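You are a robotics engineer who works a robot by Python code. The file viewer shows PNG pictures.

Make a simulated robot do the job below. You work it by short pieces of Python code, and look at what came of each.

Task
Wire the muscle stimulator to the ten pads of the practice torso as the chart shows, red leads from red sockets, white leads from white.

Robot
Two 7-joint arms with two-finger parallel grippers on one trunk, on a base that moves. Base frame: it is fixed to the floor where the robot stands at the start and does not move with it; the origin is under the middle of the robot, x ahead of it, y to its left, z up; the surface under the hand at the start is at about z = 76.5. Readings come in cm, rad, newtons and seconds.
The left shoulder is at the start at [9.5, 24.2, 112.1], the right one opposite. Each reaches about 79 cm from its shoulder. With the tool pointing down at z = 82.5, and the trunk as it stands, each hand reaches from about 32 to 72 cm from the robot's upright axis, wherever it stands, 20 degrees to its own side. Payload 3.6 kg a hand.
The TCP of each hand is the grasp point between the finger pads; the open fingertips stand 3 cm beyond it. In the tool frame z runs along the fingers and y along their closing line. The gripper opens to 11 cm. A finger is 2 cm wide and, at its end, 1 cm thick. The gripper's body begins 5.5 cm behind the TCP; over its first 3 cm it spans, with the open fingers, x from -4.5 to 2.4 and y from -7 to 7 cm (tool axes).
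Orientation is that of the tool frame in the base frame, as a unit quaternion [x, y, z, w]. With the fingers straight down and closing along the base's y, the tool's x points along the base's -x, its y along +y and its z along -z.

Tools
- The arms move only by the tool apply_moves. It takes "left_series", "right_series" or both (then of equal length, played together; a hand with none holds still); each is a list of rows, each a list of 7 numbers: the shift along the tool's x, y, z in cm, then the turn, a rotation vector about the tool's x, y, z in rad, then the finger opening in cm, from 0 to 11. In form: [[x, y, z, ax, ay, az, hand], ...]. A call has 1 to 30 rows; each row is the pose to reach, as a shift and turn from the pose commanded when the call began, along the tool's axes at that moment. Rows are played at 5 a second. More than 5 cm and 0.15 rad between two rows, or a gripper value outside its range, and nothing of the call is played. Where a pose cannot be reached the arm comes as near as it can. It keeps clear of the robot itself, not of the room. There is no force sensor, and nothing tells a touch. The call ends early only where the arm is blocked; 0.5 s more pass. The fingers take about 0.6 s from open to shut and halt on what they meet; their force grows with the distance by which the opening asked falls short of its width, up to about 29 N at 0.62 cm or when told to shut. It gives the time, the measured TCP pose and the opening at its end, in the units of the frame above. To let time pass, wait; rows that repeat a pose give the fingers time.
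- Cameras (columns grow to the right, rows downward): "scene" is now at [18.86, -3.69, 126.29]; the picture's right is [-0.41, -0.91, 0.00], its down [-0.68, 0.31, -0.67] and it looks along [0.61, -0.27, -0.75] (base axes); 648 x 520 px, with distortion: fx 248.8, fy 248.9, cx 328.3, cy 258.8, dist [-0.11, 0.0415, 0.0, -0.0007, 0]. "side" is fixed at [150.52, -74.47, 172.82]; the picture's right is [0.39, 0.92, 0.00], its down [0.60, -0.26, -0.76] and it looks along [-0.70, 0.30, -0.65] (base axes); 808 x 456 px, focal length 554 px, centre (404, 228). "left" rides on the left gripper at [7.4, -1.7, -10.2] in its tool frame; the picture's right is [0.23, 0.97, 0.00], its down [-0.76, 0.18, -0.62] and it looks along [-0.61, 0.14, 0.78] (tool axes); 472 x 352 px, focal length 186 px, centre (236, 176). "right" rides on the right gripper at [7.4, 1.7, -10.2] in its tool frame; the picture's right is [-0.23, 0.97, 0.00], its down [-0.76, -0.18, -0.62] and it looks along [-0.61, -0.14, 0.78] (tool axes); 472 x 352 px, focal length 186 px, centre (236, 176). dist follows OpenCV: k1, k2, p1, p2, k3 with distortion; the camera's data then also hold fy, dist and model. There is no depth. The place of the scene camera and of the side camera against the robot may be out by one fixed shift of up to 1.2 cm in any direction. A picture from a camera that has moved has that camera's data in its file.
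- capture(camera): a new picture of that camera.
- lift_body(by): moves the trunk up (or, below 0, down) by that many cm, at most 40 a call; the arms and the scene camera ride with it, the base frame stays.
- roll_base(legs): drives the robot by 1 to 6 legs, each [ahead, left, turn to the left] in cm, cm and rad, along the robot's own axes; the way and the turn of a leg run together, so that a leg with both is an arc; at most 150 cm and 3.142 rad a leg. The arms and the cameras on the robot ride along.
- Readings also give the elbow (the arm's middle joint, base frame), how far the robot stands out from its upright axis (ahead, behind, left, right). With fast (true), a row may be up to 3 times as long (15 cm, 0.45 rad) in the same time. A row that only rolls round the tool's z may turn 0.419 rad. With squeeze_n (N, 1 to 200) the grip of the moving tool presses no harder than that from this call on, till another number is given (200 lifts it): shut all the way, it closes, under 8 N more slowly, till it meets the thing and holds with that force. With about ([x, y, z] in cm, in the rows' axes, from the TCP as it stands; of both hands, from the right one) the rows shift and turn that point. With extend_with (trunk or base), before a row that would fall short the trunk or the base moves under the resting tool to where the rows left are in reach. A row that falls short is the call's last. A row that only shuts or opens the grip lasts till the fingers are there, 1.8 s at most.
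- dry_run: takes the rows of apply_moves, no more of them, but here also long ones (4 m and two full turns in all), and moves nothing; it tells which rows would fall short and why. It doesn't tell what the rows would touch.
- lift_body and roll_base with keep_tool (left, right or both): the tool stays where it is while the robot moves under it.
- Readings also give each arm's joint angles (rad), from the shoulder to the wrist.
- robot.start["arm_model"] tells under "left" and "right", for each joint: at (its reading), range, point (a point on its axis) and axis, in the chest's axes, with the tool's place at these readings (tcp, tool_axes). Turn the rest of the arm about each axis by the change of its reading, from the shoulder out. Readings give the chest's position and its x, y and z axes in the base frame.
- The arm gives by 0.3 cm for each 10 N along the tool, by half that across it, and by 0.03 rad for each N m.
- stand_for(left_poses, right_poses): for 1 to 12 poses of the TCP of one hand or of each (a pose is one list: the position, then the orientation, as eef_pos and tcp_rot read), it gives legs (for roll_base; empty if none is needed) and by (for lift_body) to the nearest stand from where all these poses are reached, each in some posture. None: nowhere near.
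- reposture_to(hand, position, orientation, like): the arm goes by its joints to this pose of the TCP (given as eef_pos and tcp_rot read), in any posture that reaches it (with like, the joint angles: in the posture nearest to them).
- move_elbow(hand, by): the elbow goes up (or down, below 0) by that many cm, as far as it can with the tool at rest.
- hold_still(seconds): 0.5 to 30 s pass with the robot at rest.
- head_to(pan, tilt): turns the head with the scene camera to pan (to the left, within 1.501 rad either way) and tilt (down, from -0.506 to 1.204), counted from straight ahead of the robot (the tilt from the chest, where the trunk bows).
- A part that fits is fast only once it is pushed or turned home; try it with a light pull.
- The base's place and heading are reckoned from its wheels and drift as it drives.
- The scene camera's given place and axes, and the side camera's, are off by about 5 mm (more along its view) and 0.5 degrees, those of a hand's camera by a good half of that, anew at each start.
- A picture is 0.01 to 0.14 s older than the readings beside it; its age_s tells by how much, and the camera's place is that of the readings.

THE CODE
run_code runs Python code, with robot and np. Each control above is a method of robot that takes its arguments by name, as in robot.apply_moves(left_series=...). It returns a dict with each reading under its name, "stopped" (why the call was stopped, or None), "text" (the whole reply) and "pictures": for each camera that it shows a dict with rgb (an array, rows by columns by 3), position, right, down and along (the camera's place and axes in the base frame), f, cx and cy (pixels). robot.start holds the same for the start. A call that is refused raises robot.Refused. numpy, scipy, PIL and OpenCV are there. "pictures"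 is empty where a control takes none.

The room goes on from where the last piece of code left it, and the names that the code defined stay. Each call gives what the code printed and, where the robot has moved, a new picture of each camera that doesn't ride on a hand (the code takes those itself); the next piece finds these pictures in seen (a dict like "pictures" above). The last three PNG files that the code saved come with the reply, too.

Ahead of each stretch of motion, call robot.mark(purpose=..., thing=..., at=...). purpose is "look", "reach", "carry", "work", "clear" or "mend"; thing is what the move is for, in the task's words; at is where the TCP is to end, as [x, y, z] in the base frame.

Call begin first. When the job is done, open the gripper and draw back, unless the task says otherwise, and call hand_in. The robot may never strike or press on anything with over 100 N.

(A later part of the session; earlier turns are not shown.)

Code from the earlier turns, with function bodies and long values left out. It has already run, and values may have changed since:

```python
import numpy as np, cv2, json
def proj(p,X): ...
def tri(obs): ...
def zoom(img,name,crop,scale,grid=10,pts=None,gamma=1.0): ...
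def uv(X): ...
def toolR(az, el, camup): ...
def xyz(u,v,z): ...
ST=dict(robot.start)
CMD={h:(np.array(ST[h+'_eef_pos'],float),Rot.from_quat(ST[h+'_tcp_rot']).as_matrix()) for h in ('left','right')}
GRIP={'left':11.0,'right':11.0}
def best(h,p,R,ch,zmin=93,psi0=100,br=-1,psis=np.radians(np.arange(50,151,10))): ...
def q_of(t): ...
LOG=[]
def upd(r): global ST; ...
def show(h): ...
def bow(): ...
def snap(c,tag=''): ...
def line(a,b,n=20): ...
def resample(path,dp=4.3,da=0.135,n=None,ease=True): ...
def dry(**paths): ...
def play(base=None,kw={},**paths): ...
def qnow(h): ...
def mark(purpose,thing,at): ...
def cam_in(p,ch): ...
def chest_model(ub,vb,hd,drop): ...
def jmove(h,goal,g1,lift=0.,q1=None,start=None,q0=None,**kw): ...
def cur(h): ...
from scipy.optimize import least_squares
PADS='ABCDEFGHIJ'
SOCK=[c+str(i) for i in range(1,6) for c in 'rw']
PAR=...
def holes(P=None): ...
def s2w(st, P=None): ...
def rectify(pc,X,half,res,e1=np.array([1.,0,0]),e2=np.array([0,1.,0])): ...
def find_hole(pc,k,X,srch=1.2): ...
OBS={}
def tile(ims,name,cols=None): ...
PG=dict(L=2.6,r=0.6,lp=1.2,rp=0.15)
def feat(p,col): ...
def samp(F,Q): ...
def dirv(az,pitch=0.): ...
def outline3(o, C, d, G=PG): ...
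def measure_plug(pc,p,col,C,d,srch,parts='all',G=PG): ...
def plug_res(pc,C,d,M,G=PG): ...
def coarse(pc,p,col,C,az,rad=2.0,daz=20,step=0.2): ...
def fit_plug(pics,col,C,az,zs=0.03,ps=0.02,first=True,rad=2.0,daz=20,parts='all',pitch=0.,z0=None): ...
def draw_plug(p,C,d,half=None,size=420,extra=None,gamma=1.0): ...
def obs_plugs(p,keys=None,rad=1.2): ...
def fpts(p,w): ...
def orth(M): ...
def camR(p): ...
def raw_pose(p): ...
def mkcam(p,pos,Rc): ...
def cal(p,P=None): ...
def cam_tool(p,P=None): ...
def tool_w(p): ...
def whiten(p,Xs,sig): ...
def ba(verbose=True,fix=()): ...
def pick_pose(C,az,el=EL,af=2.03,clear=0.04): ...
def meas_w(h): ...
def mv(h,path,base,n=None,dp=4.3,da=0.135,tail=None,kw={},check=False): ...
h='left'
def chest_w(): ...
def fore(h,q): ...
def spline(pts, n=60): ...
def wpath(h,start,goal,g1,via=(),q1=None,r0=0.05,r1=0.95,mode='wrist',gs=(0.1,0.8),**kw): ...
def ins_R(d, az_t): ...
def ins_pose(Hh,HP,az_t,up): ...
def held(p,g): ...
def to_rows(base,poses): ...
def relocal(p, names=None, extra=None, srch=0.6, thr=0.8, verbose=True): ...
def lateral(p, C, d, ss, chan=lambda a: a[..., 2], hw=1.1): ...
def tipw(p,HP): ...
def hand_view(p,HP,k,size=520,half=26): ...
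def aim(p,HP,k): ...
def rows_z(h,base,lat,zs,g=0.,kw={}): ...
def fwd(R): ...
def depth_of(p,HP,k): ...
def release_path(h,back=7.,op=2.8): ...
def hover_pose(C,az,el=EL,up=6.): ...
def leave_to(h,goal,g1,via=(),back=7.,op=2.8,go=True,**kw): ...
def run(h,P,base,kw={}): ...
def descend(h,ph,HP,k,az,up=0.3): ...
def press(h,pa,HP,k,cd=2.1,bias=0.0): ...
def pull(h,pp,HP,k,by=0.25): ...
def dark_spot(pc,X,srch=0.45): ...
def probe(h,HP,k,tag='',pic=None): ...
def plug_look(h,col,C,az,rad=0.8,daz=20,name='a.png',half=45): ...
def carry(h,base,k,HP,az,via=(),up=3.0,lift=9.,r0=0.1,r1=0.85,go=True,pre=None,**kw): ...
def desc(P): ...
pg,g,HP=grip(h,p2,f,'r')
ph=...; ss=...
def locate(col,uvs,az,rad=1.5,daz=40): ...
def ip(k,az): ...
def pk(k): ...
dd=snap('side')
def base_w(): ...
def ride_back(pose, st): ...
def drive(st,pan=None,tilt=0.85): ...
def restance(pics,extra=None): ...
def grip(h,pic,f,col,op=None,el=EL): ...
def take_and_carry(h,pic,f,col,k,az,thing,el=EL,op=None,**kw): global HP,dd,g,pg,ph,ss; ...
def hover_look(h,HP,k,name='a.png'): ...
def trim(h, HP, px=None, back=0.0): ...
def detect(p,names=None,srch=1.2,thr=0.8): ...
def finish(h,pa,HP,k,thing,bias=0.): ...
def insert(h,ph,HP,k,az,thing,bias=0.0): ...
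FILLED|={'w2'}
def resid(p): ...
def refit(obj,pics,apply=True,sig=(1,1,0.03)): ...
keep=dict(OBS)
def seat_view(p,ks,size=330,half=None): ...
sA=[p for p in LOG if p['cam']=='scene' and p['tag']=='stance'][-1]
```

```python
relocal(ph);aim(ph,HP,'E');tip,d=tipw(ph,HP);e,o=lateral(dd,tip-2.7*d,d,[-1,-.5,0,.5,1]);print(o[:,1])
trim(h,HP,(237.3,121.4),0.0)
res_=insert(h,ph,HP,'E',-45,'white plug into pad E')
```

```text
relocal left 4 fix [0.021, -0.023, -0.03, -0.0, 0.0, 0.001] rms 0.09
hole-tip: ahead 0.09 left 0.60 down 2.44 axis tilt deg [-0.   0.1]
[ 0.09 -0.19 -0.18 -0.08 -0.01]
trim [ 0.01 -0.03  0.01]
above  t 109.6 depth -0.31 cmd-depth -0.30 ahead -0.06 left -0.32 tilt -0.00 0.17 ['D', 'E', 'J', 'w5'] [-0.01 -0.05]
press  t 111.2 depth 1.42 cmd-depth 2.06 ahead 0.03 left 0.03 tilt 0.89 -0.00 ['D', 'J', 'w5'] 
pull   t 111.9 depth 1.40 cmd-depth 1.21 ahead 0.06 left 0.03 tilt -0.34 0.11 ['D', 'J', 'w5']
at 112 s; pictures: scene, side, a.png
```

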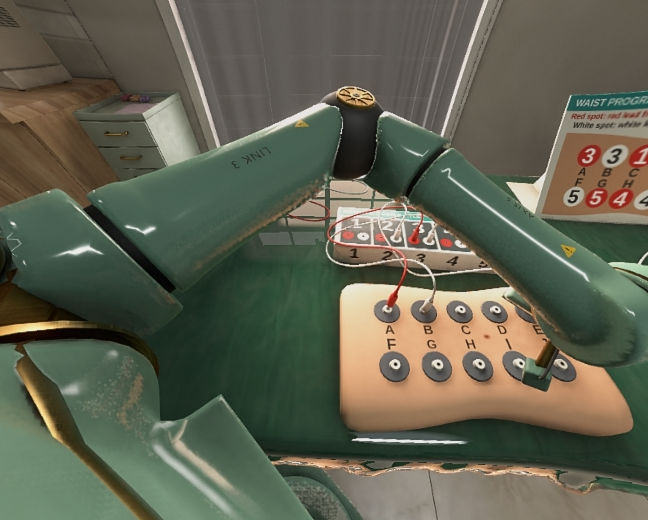

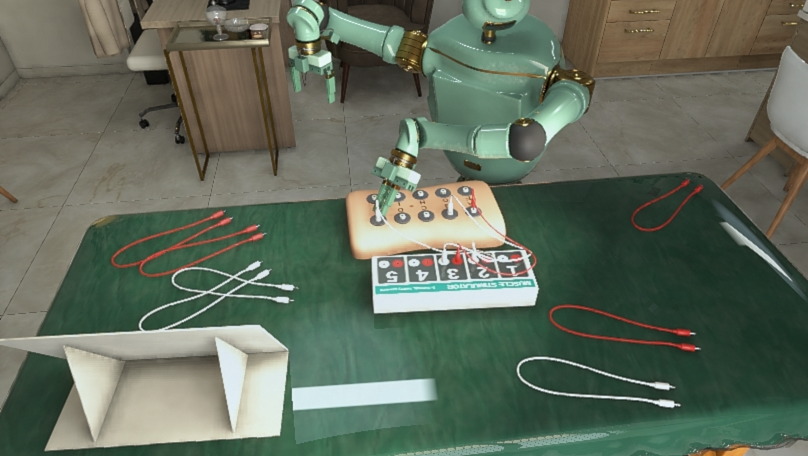

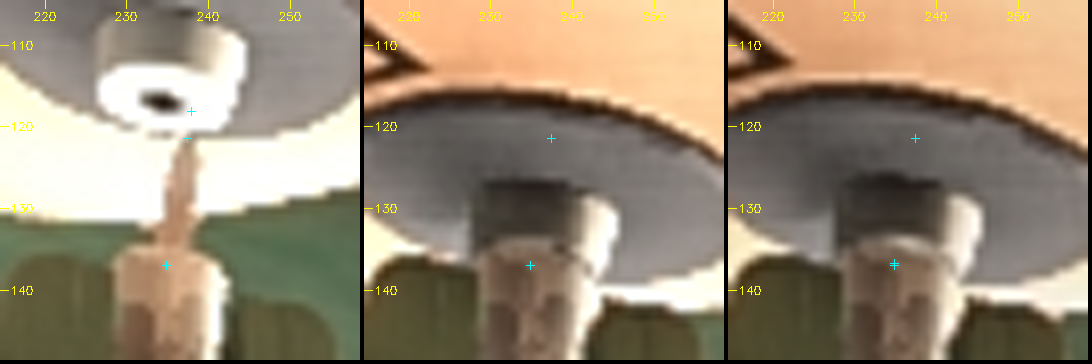

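```python
FILLED|={'E'}
def fit_standing(pics,col,k,out0=0.9):
    pcs=[cal(p) for p in pics];Hh=holes()[k];x=np.array([out0,0,0,0,0.])
    def pose(y):
        d=np.array([y[1],y[2],-1.]);d/=np.linalg.norm(d);return Hh+[y[3],y[4],0]-d*(y[0]+PG['L']/2),d
    for sr in(3,2.5,2,1.5,1.5):
        Ms=[[m for m in measure_plug(pc,p,col,*pose(x),sr) if m[0]<30] for pc,p in zip(pcs,pics)]
        s=least_squares(lambda y:np.concatenate([plug_res(pc,*pose(y),M)/0.6 for pc,M in zip(pcs,Ms)]+[(y-[out0,0,0,0,0])/[1,.3,.3,.05,.05]]),x,loss='soft_l1');x=s.x
    C,d=pose(x);print(k,'out',x[0].round(2),'top leans (u,v) deg',np.degrees(uv(-d)[:2]).round(1),'C-hole',uv(C-Hh),[len(M) for M in Ms]);return C,d
ss=snap('scene');relocal(ss);dd=snap('side')
CA,dA=fit_standing([ss,dd],'r','A')
tile([draw_plug(p,CA,dA,size=400,half=16) for p in(ss,dd)],'a.png')
ch=chest_w()
for el in(48,60,70,80):
    print(el,[(az,round(q_of(best(h,CA+[0,0,0.6]-2.4*toolR(az-15.8,el,False)[:,2],toolR(az-15.8,el,False),ch)),2)) for az in(-30,-60,-90,-110,-130,-150)])
```

```text
relocal scene 9 fix [-0.04, 0.104, 0.018, 0.0, -0.001, 0.003] rms 0.12
A out 1.14 top leans (u,v) deg [ 1.6 -5.3] C-hole [ 0.19 -0.25  2.4 ] [30, 26]
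48 [(-30, -1), (-60, -1), (-90, -1), (-110, np.float64(0.09)), (-130, np.float64(0.28)), (-150, np.float64(0.46))]
60 [(-30, np.float64(0.0)), (-60, -1), (-90, np.float64(0.01)), (-110, np.float64(0.13)), (-130, np.float64(0.26)), (-150, np.float64(0.41))]
70 [(-30, np.float64(0.1)), (-60, np.float64(0.06)), (-90, np.float64(0.1)), (-110, np.float64(0.18)), (-130, np.float64(0.27)), (-150, np.float64(0.37))]
80 [(-30, np.float64(0.21)), (-60, np.float64(0.19)), (-90, np.float64(0.22)), (-110, np.float64(0.25)), (-130, np.float64(0.3)), (-150, np.float64(0.35))]
at 112 s; pictures: a.png
```

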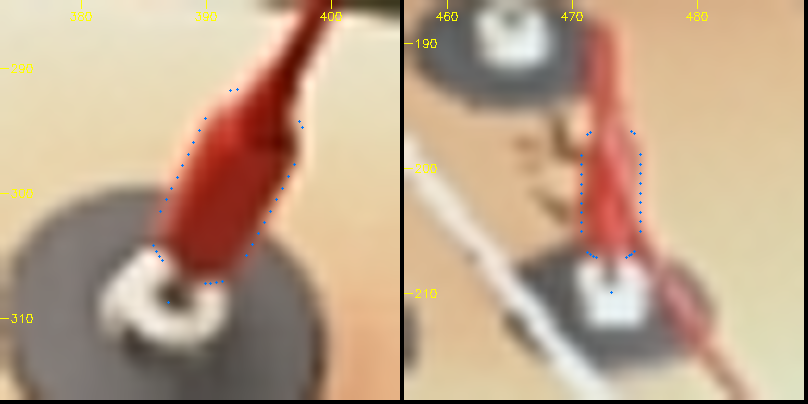

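```python
def leave_to(h,goal,g1,via=(),back=7.,op=2.8,go=True,**kw):
    base=CMD[h];p,R=base;mid=p-back*R[:,2]
    L=np.linalg.norm(np.diff(np.array([p,mid,*via,goal[0]]),axis=0),axis=1).sum()
    path=wpath(h,(p,R,op),goal,g1,via=[mid,*via],r0=back*0.9/L,r1=0.95,gs=(0.3,0.8),**kw)
    P=resample(path);desc(P)
    t=robot.dry_run(**{h+'_series':to_rows(base,resample(path,n=30,ease=False))})['text']
    if 'every row' not in t: print('DRY',t);return None
    if not go: return None
    at=MARK.copy();mark('clear','plug just seated',mid)
    upd(robot.apply_moves(**{h+'_series':[[0,0,0,0,0,0,op]]}));GRIP[h]=op
    if ST[h+'_width']<op-0.4: print('fingers not open',ST[h+'_width']);return None
    mark(*at)
    return run(h,P,base)
MARK=[]
def mark(purpose,thing,at):
    MARK[:]=[purpose,thing,at];robot.mark(purpose=purpose,thing=thing,at=[round(float(v),1) for v in at])
def stand_grip(C,d,az,el):
    R=toolR(az-15.8,el,False);face=C+d*PG['L']/2;e=np.radians(el)
    # lowest finger corner 0.45 above the barrel's face, the pad's middle on the axis about 1.3 above it
    z=face[2]+0.45+3*np.sin(e)+np.cos(e);gp=face[2]+1.6;s=(z-gp)/np.sin(e)
    return np.array([C[0],C[1],gp])-s*R[:,2],R
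pA,RA=stand_grip(CA,dA,-15,77);print(uv(pA),best(h,pA,RA,chest_w()))
goal=(pA-3.2*fwd(RA)+[0,0,1.0],RA)
mark('mend','red plug in pad A',pA)
r=leave_to(h,goal,3.0,via=[xyz(51,-10,97),goal[0]+[0,0,4]],back=8)
if r:
    show(h);p1=snap(h,'at A');relocal(p1);ss=snap('scene');relocal(ss);dd=snap('side')
    CA,dA=fit_standing([p1,dd],'r','A',1.14)
    tile([draw_plug(p1,CA,dA,size=480,half=40),zoom(p1['rgb'],None,(100,40,380,230),2.5,20)],'a.png')
```

```text
[56.33  2.13 88.05] (100, np.float64(0.21067844715790995), array([ 2.06,  0.63, -1.75,  2.3 ,  2.05, -1.86,  2.71]), array([ 74.64,   5.23, 110.79]))
goal psi 100 margin 0.14 [ 2.07  0.58 -1.72  2.37  2.11 -1.9   2.85] elbow [ 70.  24. 111.]
left t 115.0 uv [52.82  2.39 89.1 ] w 2.96 q [ 2.2   0.55 -1.85  2.37  2.06 -1.72  2.78] elbow [ 68.8   23.35 114.91] bow 16.1
relocal left 4 fix [-0.071, -0.037, -0.034, -0.0, 0.001, 0.002] rms 0.13
relocal scene 5 fix [-0.02, 0.063, 0.011, 0.001, -0.0, 0.003] rms 0.11
A out 1.11 top leans (u,v) deg [-3.5 -3.7] C-hole [ 0.07 -0.24  2.38] [30, 26]
at 115 s; pictures: scene, side, a.png
```

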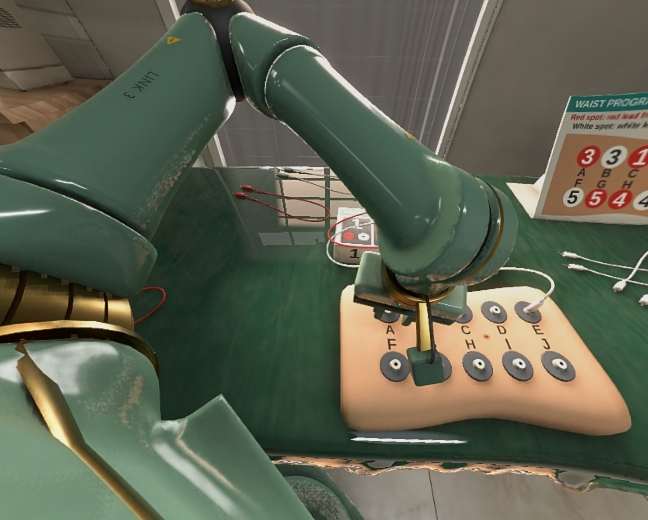

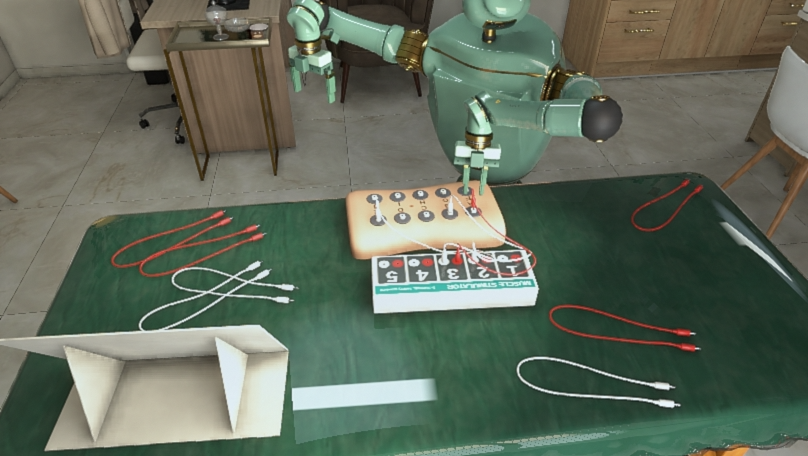

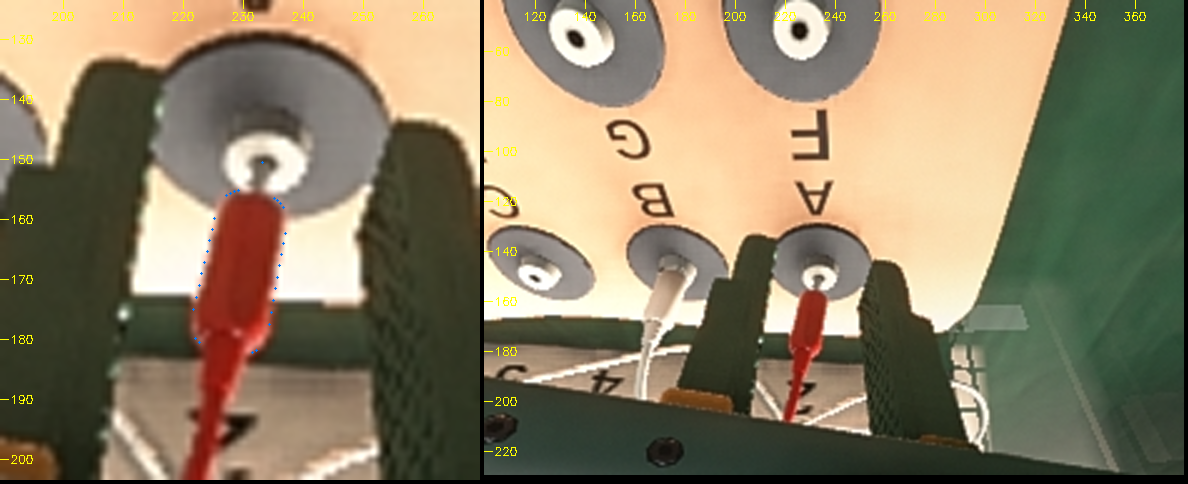

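```python
HA=holes()['A'];base=tool_w(p1);pA,RA=stand_grip(HA+[0,0,2.38],np.array([0,0,-1.]),-15,77)
run(h,resample(line((*base,3.0),(pA,RA,2.6)),n=3)+[(pA,RA,2.6),(pA,RA,0.)],base)
p2=snap(h,'grip A');relocal(p2);dd=snap('side');show(h)
CA,dA=fit_standing([p2,dd],'r','A',1.14);print('tool-cmd',uv(tool_w(p2)[0]-pA))
tile([draw_plug(p2,CA,dA,size=480,half=30),draw_plug(dd,CA,dA,size=480,half=16)],'a.png')
```

```text
relocal left 2 fix [-0.041, -0.037, -0.02, 0.0, 0.0, 0.0] rms 0.25
left t 116.5 uv [55.97  2.26 88.01] w 1.03 q [ 2.13  0.63 -1.84  2.31  2.01 -1.75  2.66] elbow [ 69.76  25.04 112.98] bow 16.1
A out 1.11 top leans (u,v) deg [10.8  0.5] C-hole [0.44 0.04 2.34] [14, 28]
tool-cmd [ 0.08  0.12 -0.05]
at 117 s; pictures: scene, side, a.png
```

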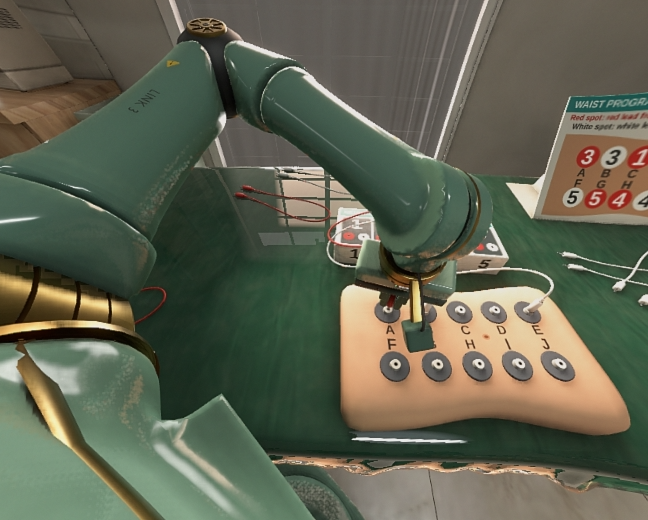

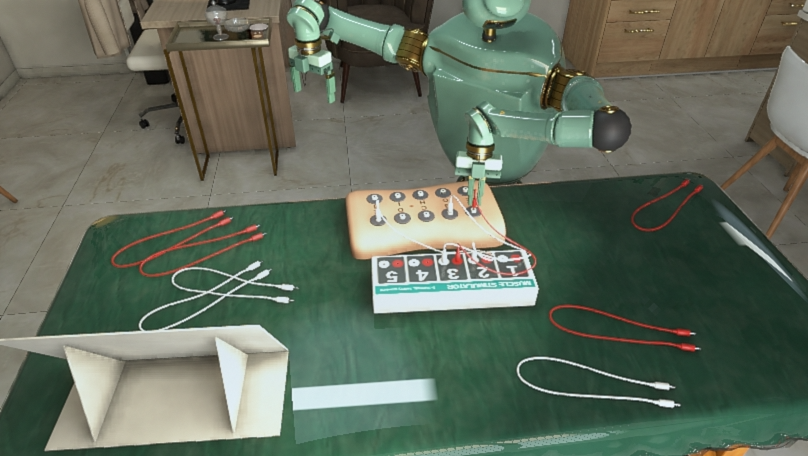

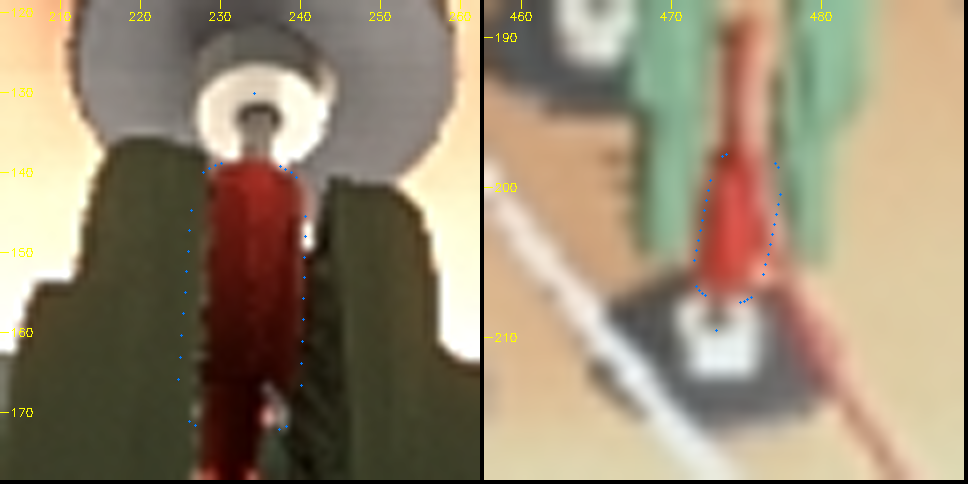

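```python
ims=[]
for lean in(-5,0,5):
    d=-(np.cos(np.radians(lean))*np.array([0,0,1.])+np.sin(np.radians(lean))*fwd(RA));ims.append(draw_plug(p2,HA-d*(1.13+PG['L']/2),d,size=440,half=28))
tile(ims,'a.png')
```

```text
at 117 s; pictures: a.png
```

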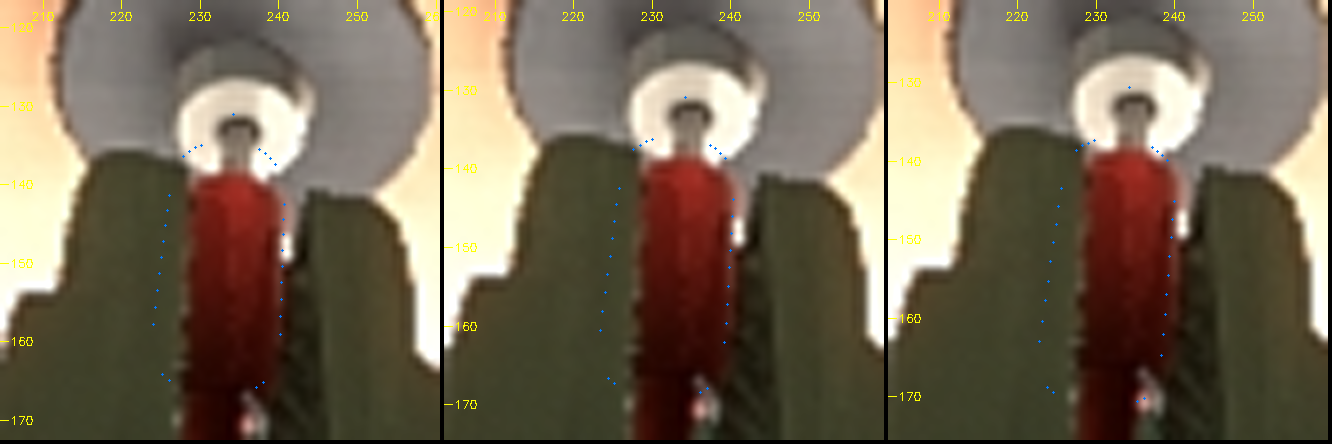

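```python
tp,tR=tool_w(p2);HP=dict(d=tR.T@np.array([0,0,-1.]),tip=tR.T@(HA-[0,0,0.25]-tp),col='r',pic=p2)
mark('mend','red plug into pad A',tp-[0,0,1.15])
rows_z(h,(tp,tR),np.zeros(3),[0.3,0.7,1.1,1.5,1.85]);pp=probe(h,HP,'A','press');ims=[p2,pp]
if pp['depth']>1.25: ims.append(pull(h,pp,HP,'A',0.2))
tile([hand_view(p,HP,'A',360,half=22) for p in ims],'a.png')
```

```text
press  t 117.7 depth 1.31 cmd-depth 2.10 ahead 0.01 left 0.08 tilt 0.44 -0.02 ['C', 'D'] 
pull   t 118.3 depth 1.29 cmd-depth 1.11 ahead 0.05 left 0.06 tilt -0.17 -0.01 ['C', 'D']
at 118 s; pictures: scene, side, a.png
```

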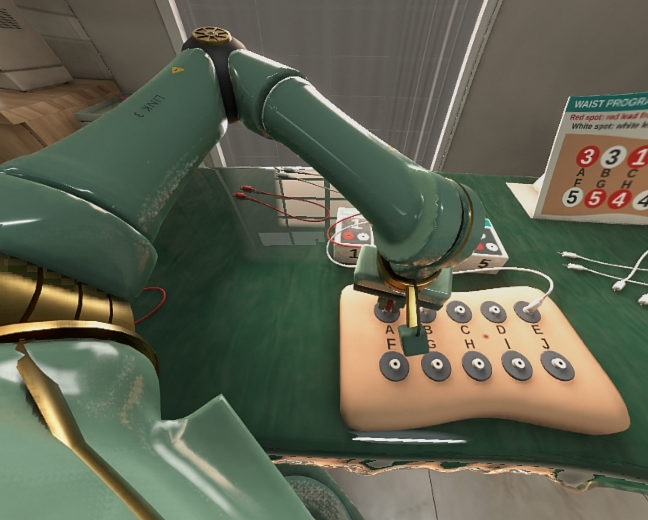

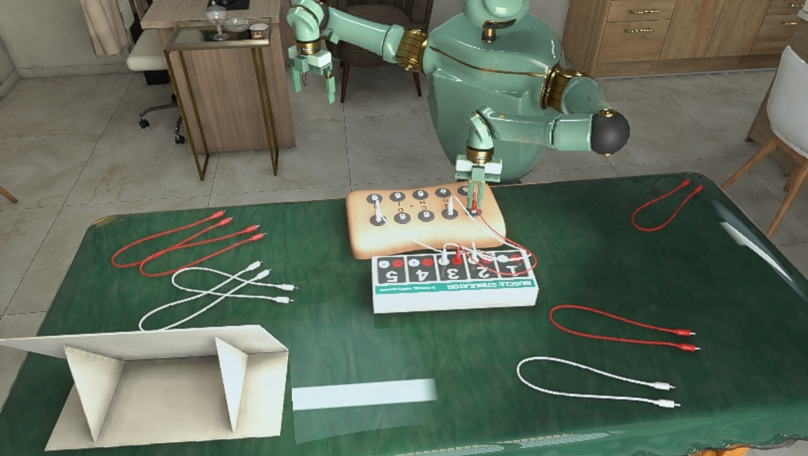

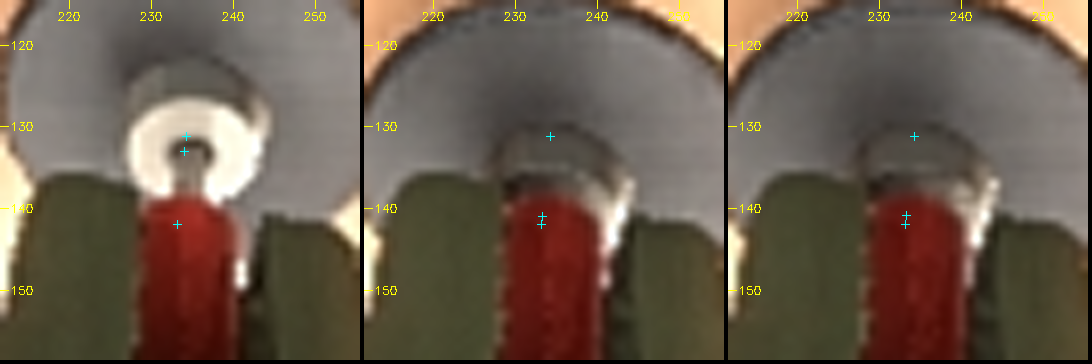

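```python
fb=locate('r',(683,333),56)
mark('reach','red lead',pick_pose(fb['C'],fb['az'])[0])
r=leave_to(h,hover_pose(fb['C'],fb['az'],up=5),2.8,via=[xyz(72,20,100)],op=2.8,back=8)
def check_seats(ks,name='b.png',size=200):
    ss=snap('scene');relocal(ss,verbose=False);dd=snap('side')
    print('torso',refit('torso',[dd],False),'stim',refit('stim',[dd],False))
    tile(seat_view(ss,ks,size=size,half=13)+seat_view(dd,ks,size=size,half=12),name,len(ks))
if r: p1,f=plug_look(h,'r',fb['C'],fb['az'],0.8);check_seats(['A','B','E','w2','r3','w3'],size=230)
```

```text
side plug [97.08 40.16 77.1 ] 59.4 [(35, 0.24)]
goal psi 100 margin 0.73 [ 1.72  1.11 -1.68  1.09  1.61 -2.13 -0.37] elbow [ 69.  40. 104.]
left off by [-0.26 -0.11 -0.3 ] rot [-0.002, -0.0, -0.005]
left t 123.2 uv [96.56 37.99 84.59] w 2.84 q [ 1.78  1.1  -1.78  1.07  1.64 -2.1  -0.38] elbow [ 69.51  39.66 104.32] bow 16.0
plug [97.34 39.94 77.11] 57.3 [(35, 0.28)]
torso (array([-0.02, -0.02]), np.float64(-0.1), 6, 0.24) stim (array([-0.04, -0.01]), np.float64(0.21), 5, 0.2)
at 123 s; pictures: scene, side, a.png, b.png
```

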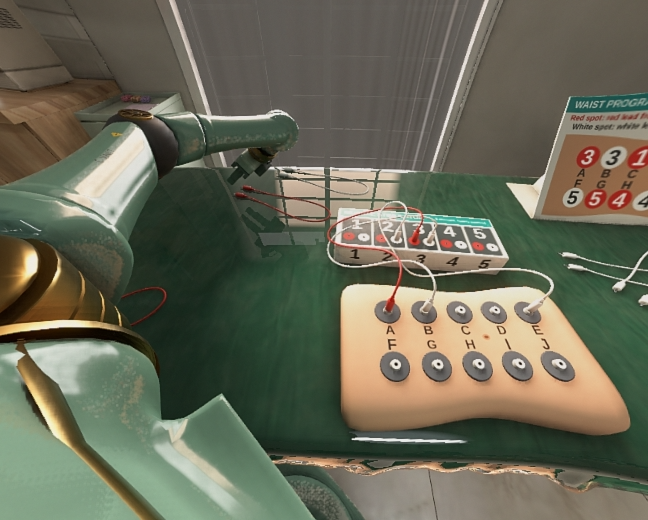

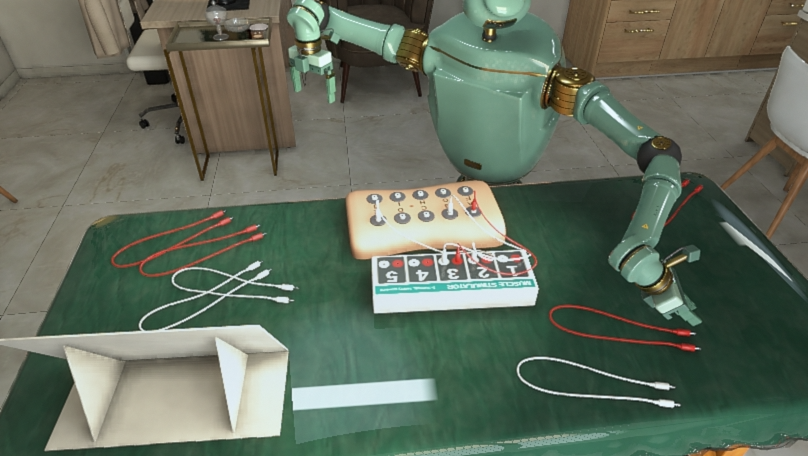

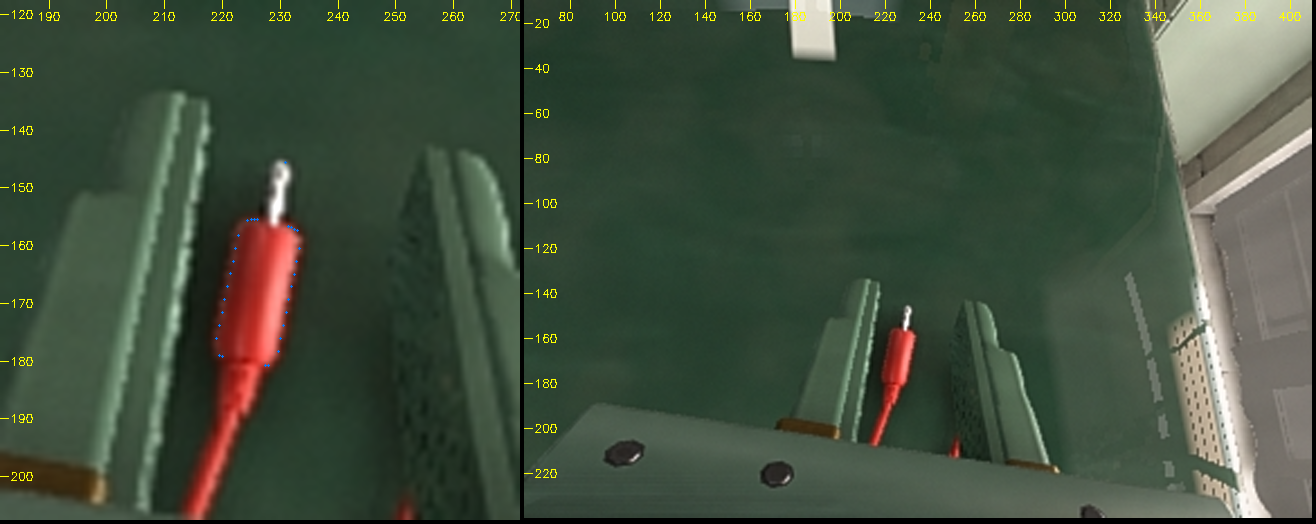

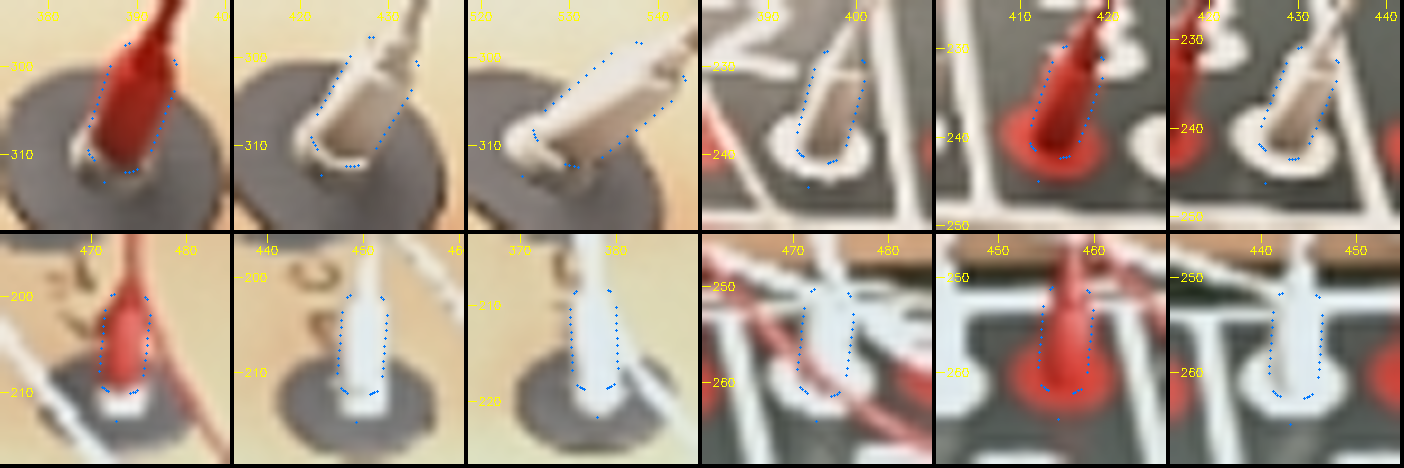

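```python
ss=LOG[-2];dd=LOG[-1];Hh=holes()
def cables(ss,dd,ks,name='a.png',hs=75,hd=65):
    Hh=holes();X=np.array([Hh[k] for k in ks]);c=proj(cal(ss),X.mean(0)+[0,0,3]);c2=proj(cal(dd),X.mean(0)+[0,0,3])
    tile([zoom(ss['rgb'],None,(c[0]-hs,c[1]-hs*.8,c[0]+hs,c[1]+hs*.8),700/(2*hs),20,pts=proj(cal(ss),X)),zoom(dd['rgb'],None,(c2[0]-hd,c2[1]-hd*.8,c2[0]+hd,c2[1]+hd*.8),700/(2*hd),20,pts=proj(cal(dd),X))],name)
cables(ss,dd,['r1','w1','r2'],hs=62,hd=58)
```

```text
at 123 s; pictures: a.png
```

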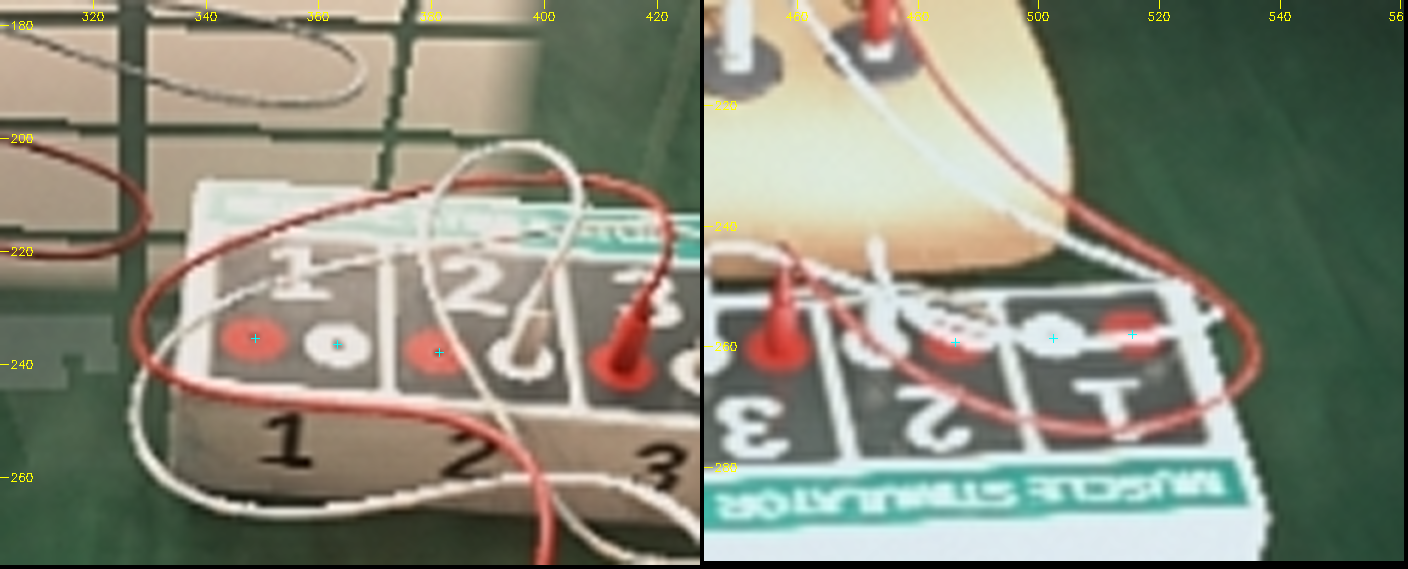

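```python
def curve3(ps,pd_,ss,dd,zmin=76.5,zmax=95):
    # ps: polyline in the scene picture, pd_: polyline in the side picture; match by nearest rays
    cs,cd=cal(ss),cal(dd);pd_=np.array(pd_,float);t=np.linspace(0,len(pd_)-1,120);Q=np.stack([np.interp(t,np.arange(len(pd_)),pd_[:,i]) for i in(0,1)],1)
    for q in ps:
        c=[tri([(cs,*q),(cd,*w)]) for w in Q];e=np.array([x[1][0] if zmin<x[0][2]<zmax else 9 for x in c])
        loc=[j for j in range(len(e)) if e[j]<0.25 and e[j]<=e[max(0,j-4):j+5].min()]
        out=[]
        for j in loc:
            X=uv(c[j][0]).round(1).tolist()
            if not out or np.linalg.norm(np.array(out[-1])-X)>1: out.append(X)
        print(q,out)
print('w2');curve3([(406,210),(397,201),(385,205),(379,218),(383,232),(391,247),(400,262)],[(473,243),(477,252),(484,258),(492,260),(495,257),(488,253),(475,249),(455,249),(440,248)],ss,dd)
print('w3');curve3([(398,217),(370,221),(345,228),(330,242)],[(445,244),(460,246),(475,252),(490,258),(510,260),(525,257),(530,254)],ss,dd)
print('r3');curve3([(415,210),(395,207),(370,212),(345,219),(328,232),(335,243),(360,247),(385,249)],[(458,243),(466,255),(480,265),(500,273),(520,273),(535,266),(535,257),(520,244),(500,232),(484,215),(474,190)],ss,dd)
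print({k:uv(Hh[k]).round(1).tolist() for k in('r1','w1','r2','w2')})
```

```text
w2
(406, 210) [[75.7, -2.6, 89.0], [76.8, -3.1, 88.2]]
(397, 201) [[79.5, -1.5, 88.4], [78.7, -1.2, 89.0]]
(385, 205) [[79.7, 0.8, 87.1], [78.8, 1.0, 87.7]]
(379, 218) [[77.5, 2.0, 85.2]]
(383, 232) [[75.3, 1.1, 83.3], [74.3, 1.4, 84.2]]
(391, 247) [[71.6, -0.3, 82.5]]
(400, 262) [[69.0, -2.1, 80.9]]
w3
(398, 217) [[76.5, -1.7, 86.5]]
(370, 221) [[77.2, 3.9, 84.6]]
(345, 228) [[76.1, 9.2, 83.3]]
(330, 242) [[73.4, 12.4, 81.6]]
r3
(415, 210) [[77.1, -5.0, 88.0]]
(395, 207) [[80.3, -1.7, 86.3], [71.4, 1.0, 92.8]]
(370, 212) [[81.1, 3.6, 84.0], [74.1, 4.8, 89.4]]
(345, 219) [[79.8, 9.2, 82.8], [75.5, 9.4, 86.3]]
(328, 232) [[75.7, 12.9, 82.4]]
(335, 243) [[75.9, 11.3, 78.9], [72.1, 11.3, 82.7]]
(360, 247) [[75.5, 5.5, 78.2], [68.9, 6.5, 85.0]]
(385, 249) [[73.5, 0.2, 79.9], [65.4, 2.6, 88.2]]
{'r1': [74.9, 8.4, 82.3], 'w1': [74.7, 5.3, 82.3], 'r2': [74.5, 1.4, 82.3], 'w2': [74.3, -1.7, 82.3]}
at 123 s; pictures: none, as the robot has not moved
```

```python
def carry(h,base,k,HP,az,via=(),up=3.0,lift=9.,r0=0.1,r1=0.85,go=True,pre=None,off=(0,0),**kw):
    goal=ins_pose(holes()[k]+xyz(*off,0),HP,az,up)
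    pre=[goal[0]+[0,0,3.5]-3*fwd(goal[1])] if pre is None else [goal[0]+xyz(*v) for v in pre]
    path=wpath(h,(*base,0.),goal,0.,via=[base[0]+[0,0,lift],*via,*pre],r0=r0,r1=r1,**kw);P=resample(path);desc(P)
    t=robot.dry_run(**{h+'_series':to_rows(base,resample(path,n=30,ease=False))})['text']
    if 'every row' not in t: print('DRY',t);return None
    if not go: return None
    return run(h,P,base)
take_and_carry(h,p1,f,'r','r2',-75,'red lead to the red socket of channel 2',via=[xyz(80,20,98)],pre=[(-1,3,6)],off=(-0.6,2.2),up=1.6,r1=0.8)
```

```text
w 1.04 tool-cmd [ 0.02  0.17 -0.07] C [-0.27  0.01  2.85] d [0.662, -0.006, 0.749] tip [ 1.52 -0.    4.87] [(24, 0.37)] moved [ 0.02  0.1  -0.01]
goal psi 100 margin 0.34 [ 2.21  1.3  -2.1   2.17  1.49 -0.79  0.6 ] elbow [ 67.  46. 109.]
left t 129.1 uv [72.82  5.18 88.68] w 1.07 q [ 1.78  1.33 -1.61  2.18  1.5  -0.93  0.61] elbow [ 66.51  45.97 105.42] bow 16.0
relocal left 3 fix [0.028, -0.003, -0.039, 0.001, -0.0, 0.0] rms 0.23
hole-tip: ahead 2.22 left 0.18 down 1.67 axis tilt deg [0.  0.1]
side offs [ 0.07  0.02 -0.02 -0.02  0.02] widths [1.17 1.17 1.02 1.02 1.1 ]
at 129 s; pictures: scene, side, a.png
```

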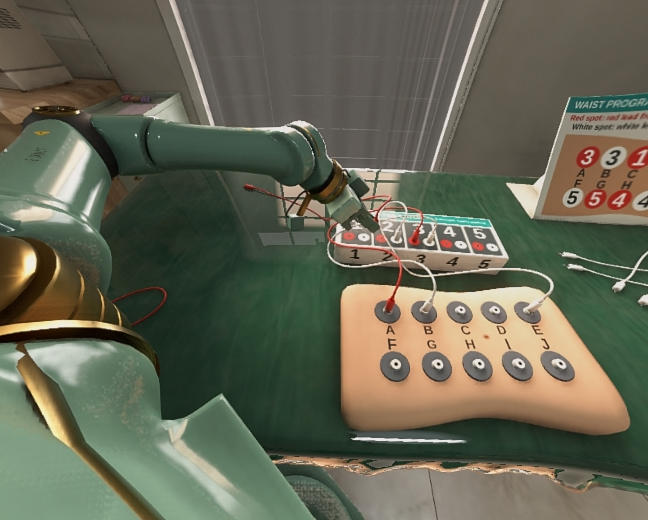

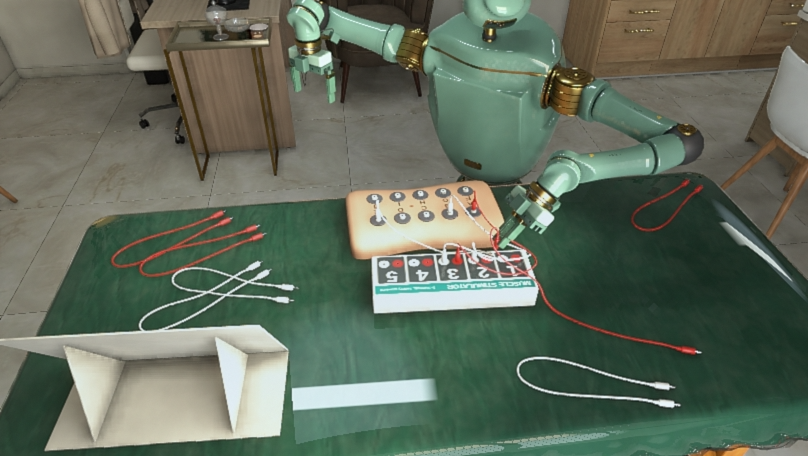

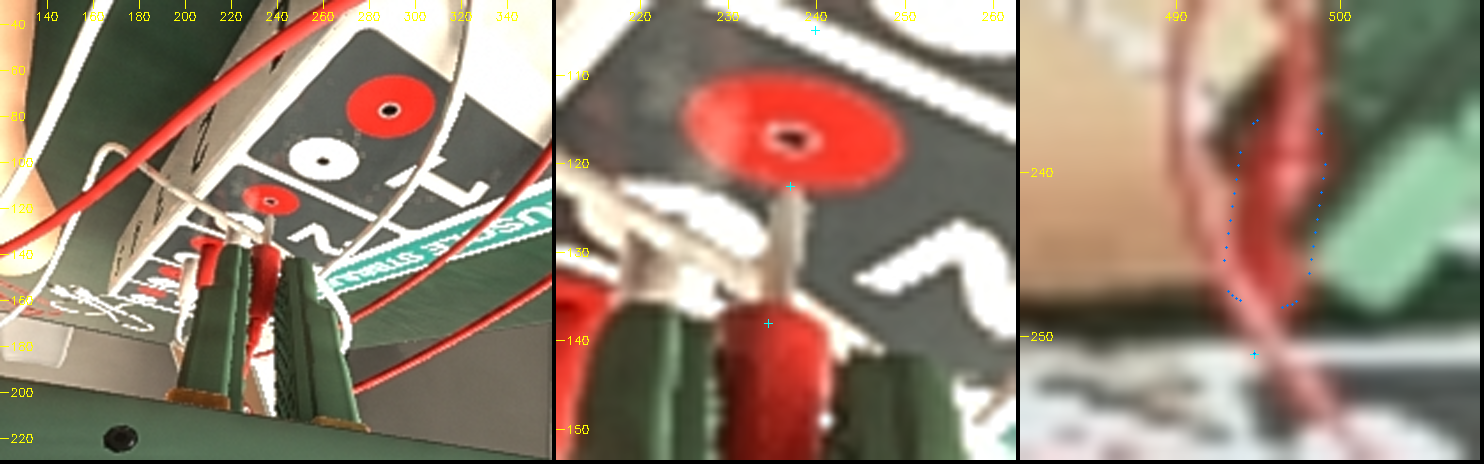

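```python
trim(h,HP,(236.9,122.3))
base=tool_w(ph);G,R=ins_pose(holes()['r2'],HP,-75,0.27);fw=fwd(R)
run(h,[(G-1.8*fw+[0,0,0.6],R,0.),(G-1.0*fw,R,0.),(G,R,0.),(G+0.7*fw,R,0.),(G+1.15*fw,R,0.),(G+1.15*fw,R,0.),(G+0.5*fw,R,0.),(G,R,0.)],base)
pa=probe(h,HP,'r2','above');ss=snap('scene');dd=snap('side')
c=proj(cal(ss),holes()['r2'])
tile([zoom(pa['rgb'],None,(150,70,320,190),4,20),zoom(ss['rgb'],None,(c[0]-25,c[1]-25,c[0]+35,c[1]+35),8,10,pts=c)],'a.png')
```

```text
trim [ 0.01 -0.    0.01]
above  t 131.2 depth -0.33 cmd-depth -0.29 ahead -0.04 left -0.01 tilt 0.45 -0.05 ['r1', 'w1', 'r2'] [-0.1   0.02]
at 131 s; pictures: scene, side, a.png
```

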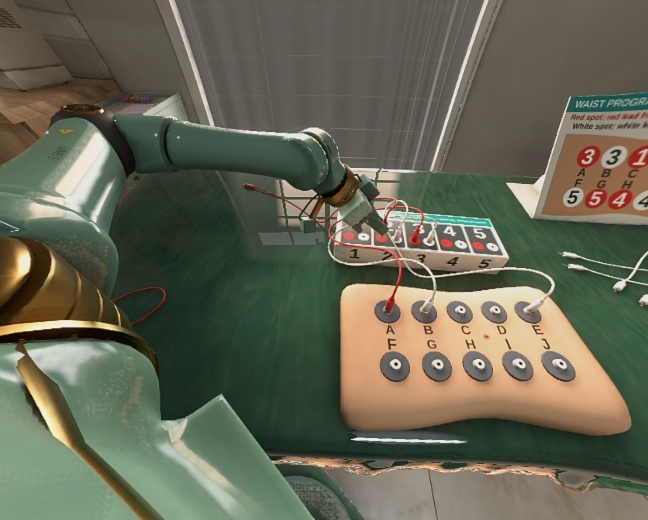

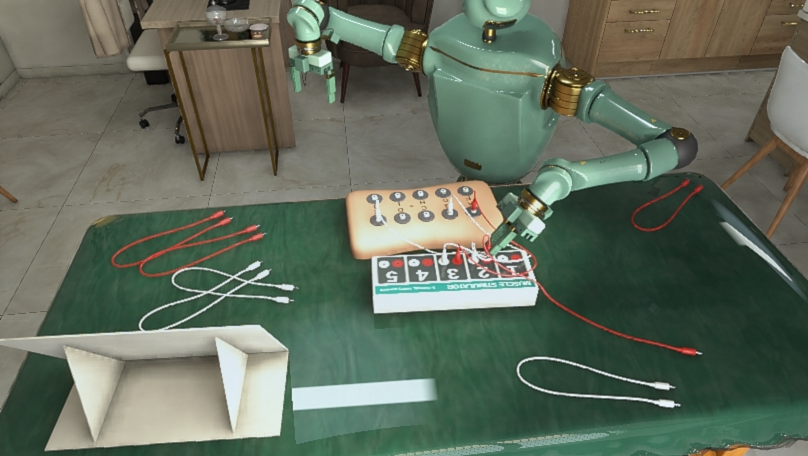

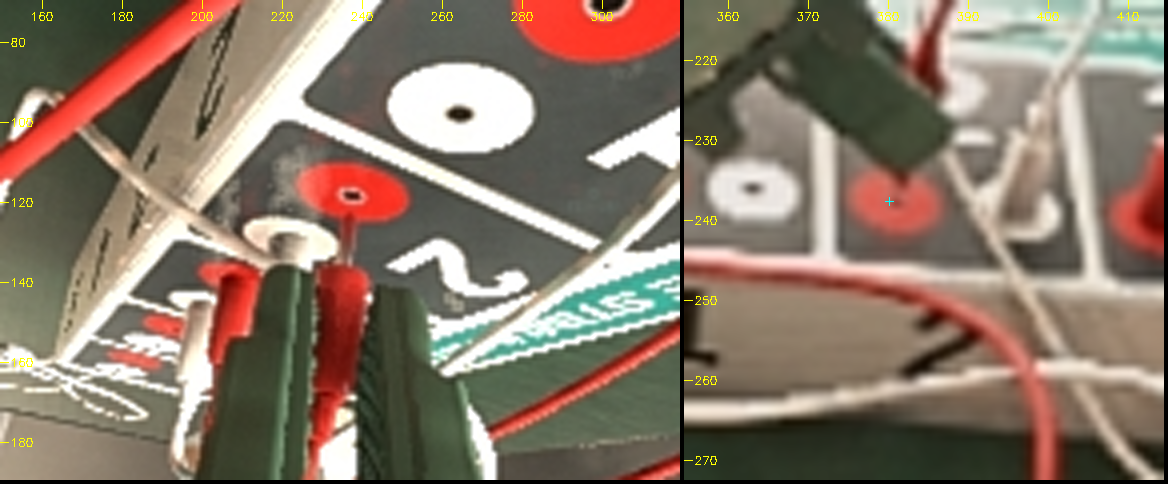

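```python
res_=finish(h,pa,HP,'r2','red plug into the red socket of channel 2')
```

```text
press  t 132.7 depth 1.46 cmd-depth 2.08 ahead -0.01 left 0.02 tilt 0.97 0.15 ['r1', 'w1'] 
pull   t 133.3 depth 1.45 cmd-depth 1.24 ahead 0.03 left 0.04 tilt 0.25 -0.09 ['r1', 'w1']
at 133 s; pictures: scene, side, a.png
```

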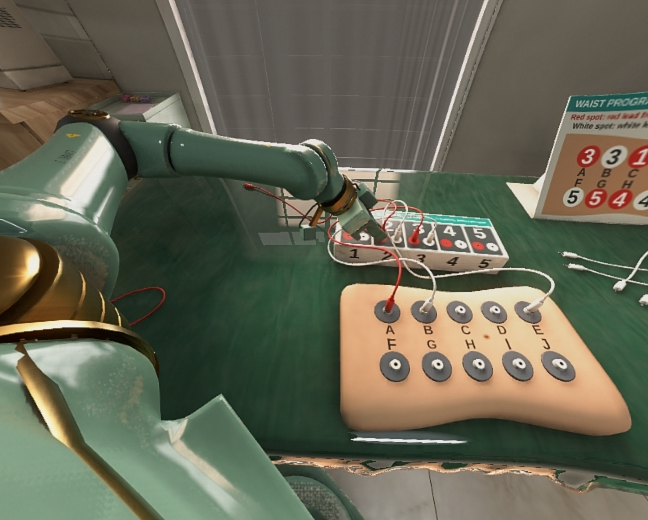

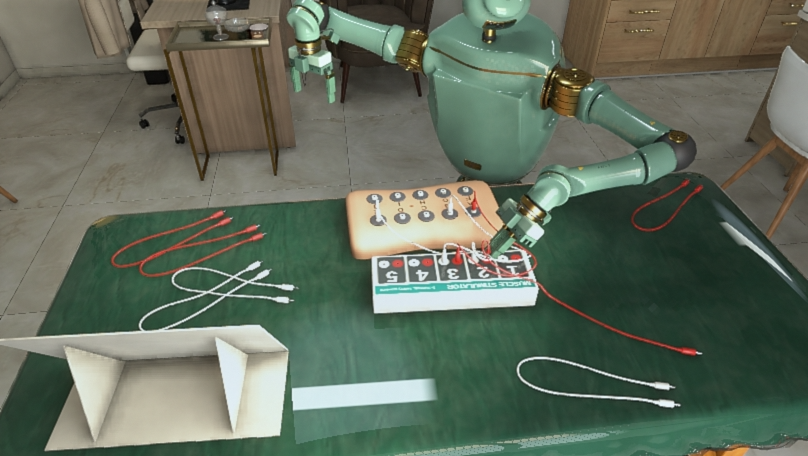

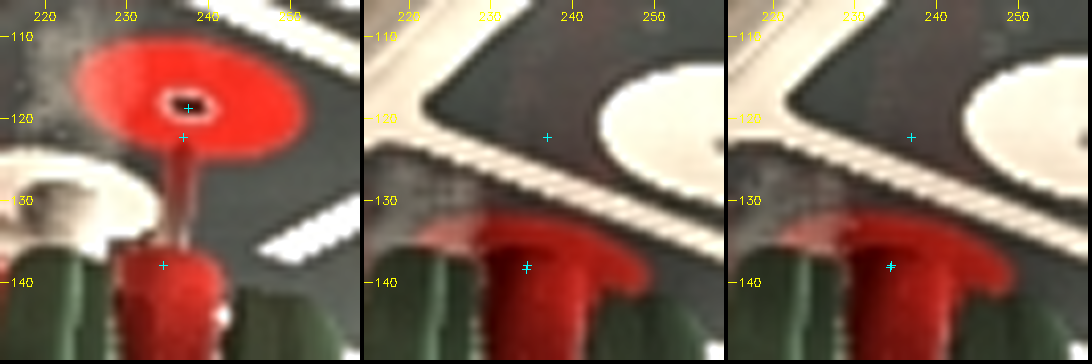

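```python
FILLED|={'r2'}
fb=locate('r',(689,351),50)
print('grasp posture',best(h,*pick_pose(fb['C'],fb['az']),chest_w()))
mark('reach','other plug of the red lead',pick_pose(fb['C'],fb['az'])[0])
r=leave_to(h,hover_pose(fb['C'],fb['az'],up=5),2.8,via=[xyz(80,21,98)],op=2.2,back=8)
if r: p1,f=plug_look(h,'r',fb['C'],fb['az'],0.8)
```

```text
side plug [101.99  38.69  77.1 ] 53.8 [(35, 0.25)]
grasp posture (100, np.float64(0.618915003446229), array([ 1.57,  0.88, -1.59,  0.65,  1.36, -1.77, -0.74]), array([76.87, 13.13, 99.86]))
goal psi 100 margin 0.75 [ 1.71  0.95 -1.67  0.78  1.45 -1.89 -0.69] elbow [ 71.  35. 103.]
left t 138.1 uv [100.8   36.47  84.54] w 2.75 q [ 1.75  0.97 -1.75  0.81  1.5  -1.89 -0.67] elbow [ 70.33  35.51 103.31] bow 16.2
plug [102.16  38.48  77.11] 53.1 [(35, 0.35)]
at 138 s; pictures: scene, side, a.png
```

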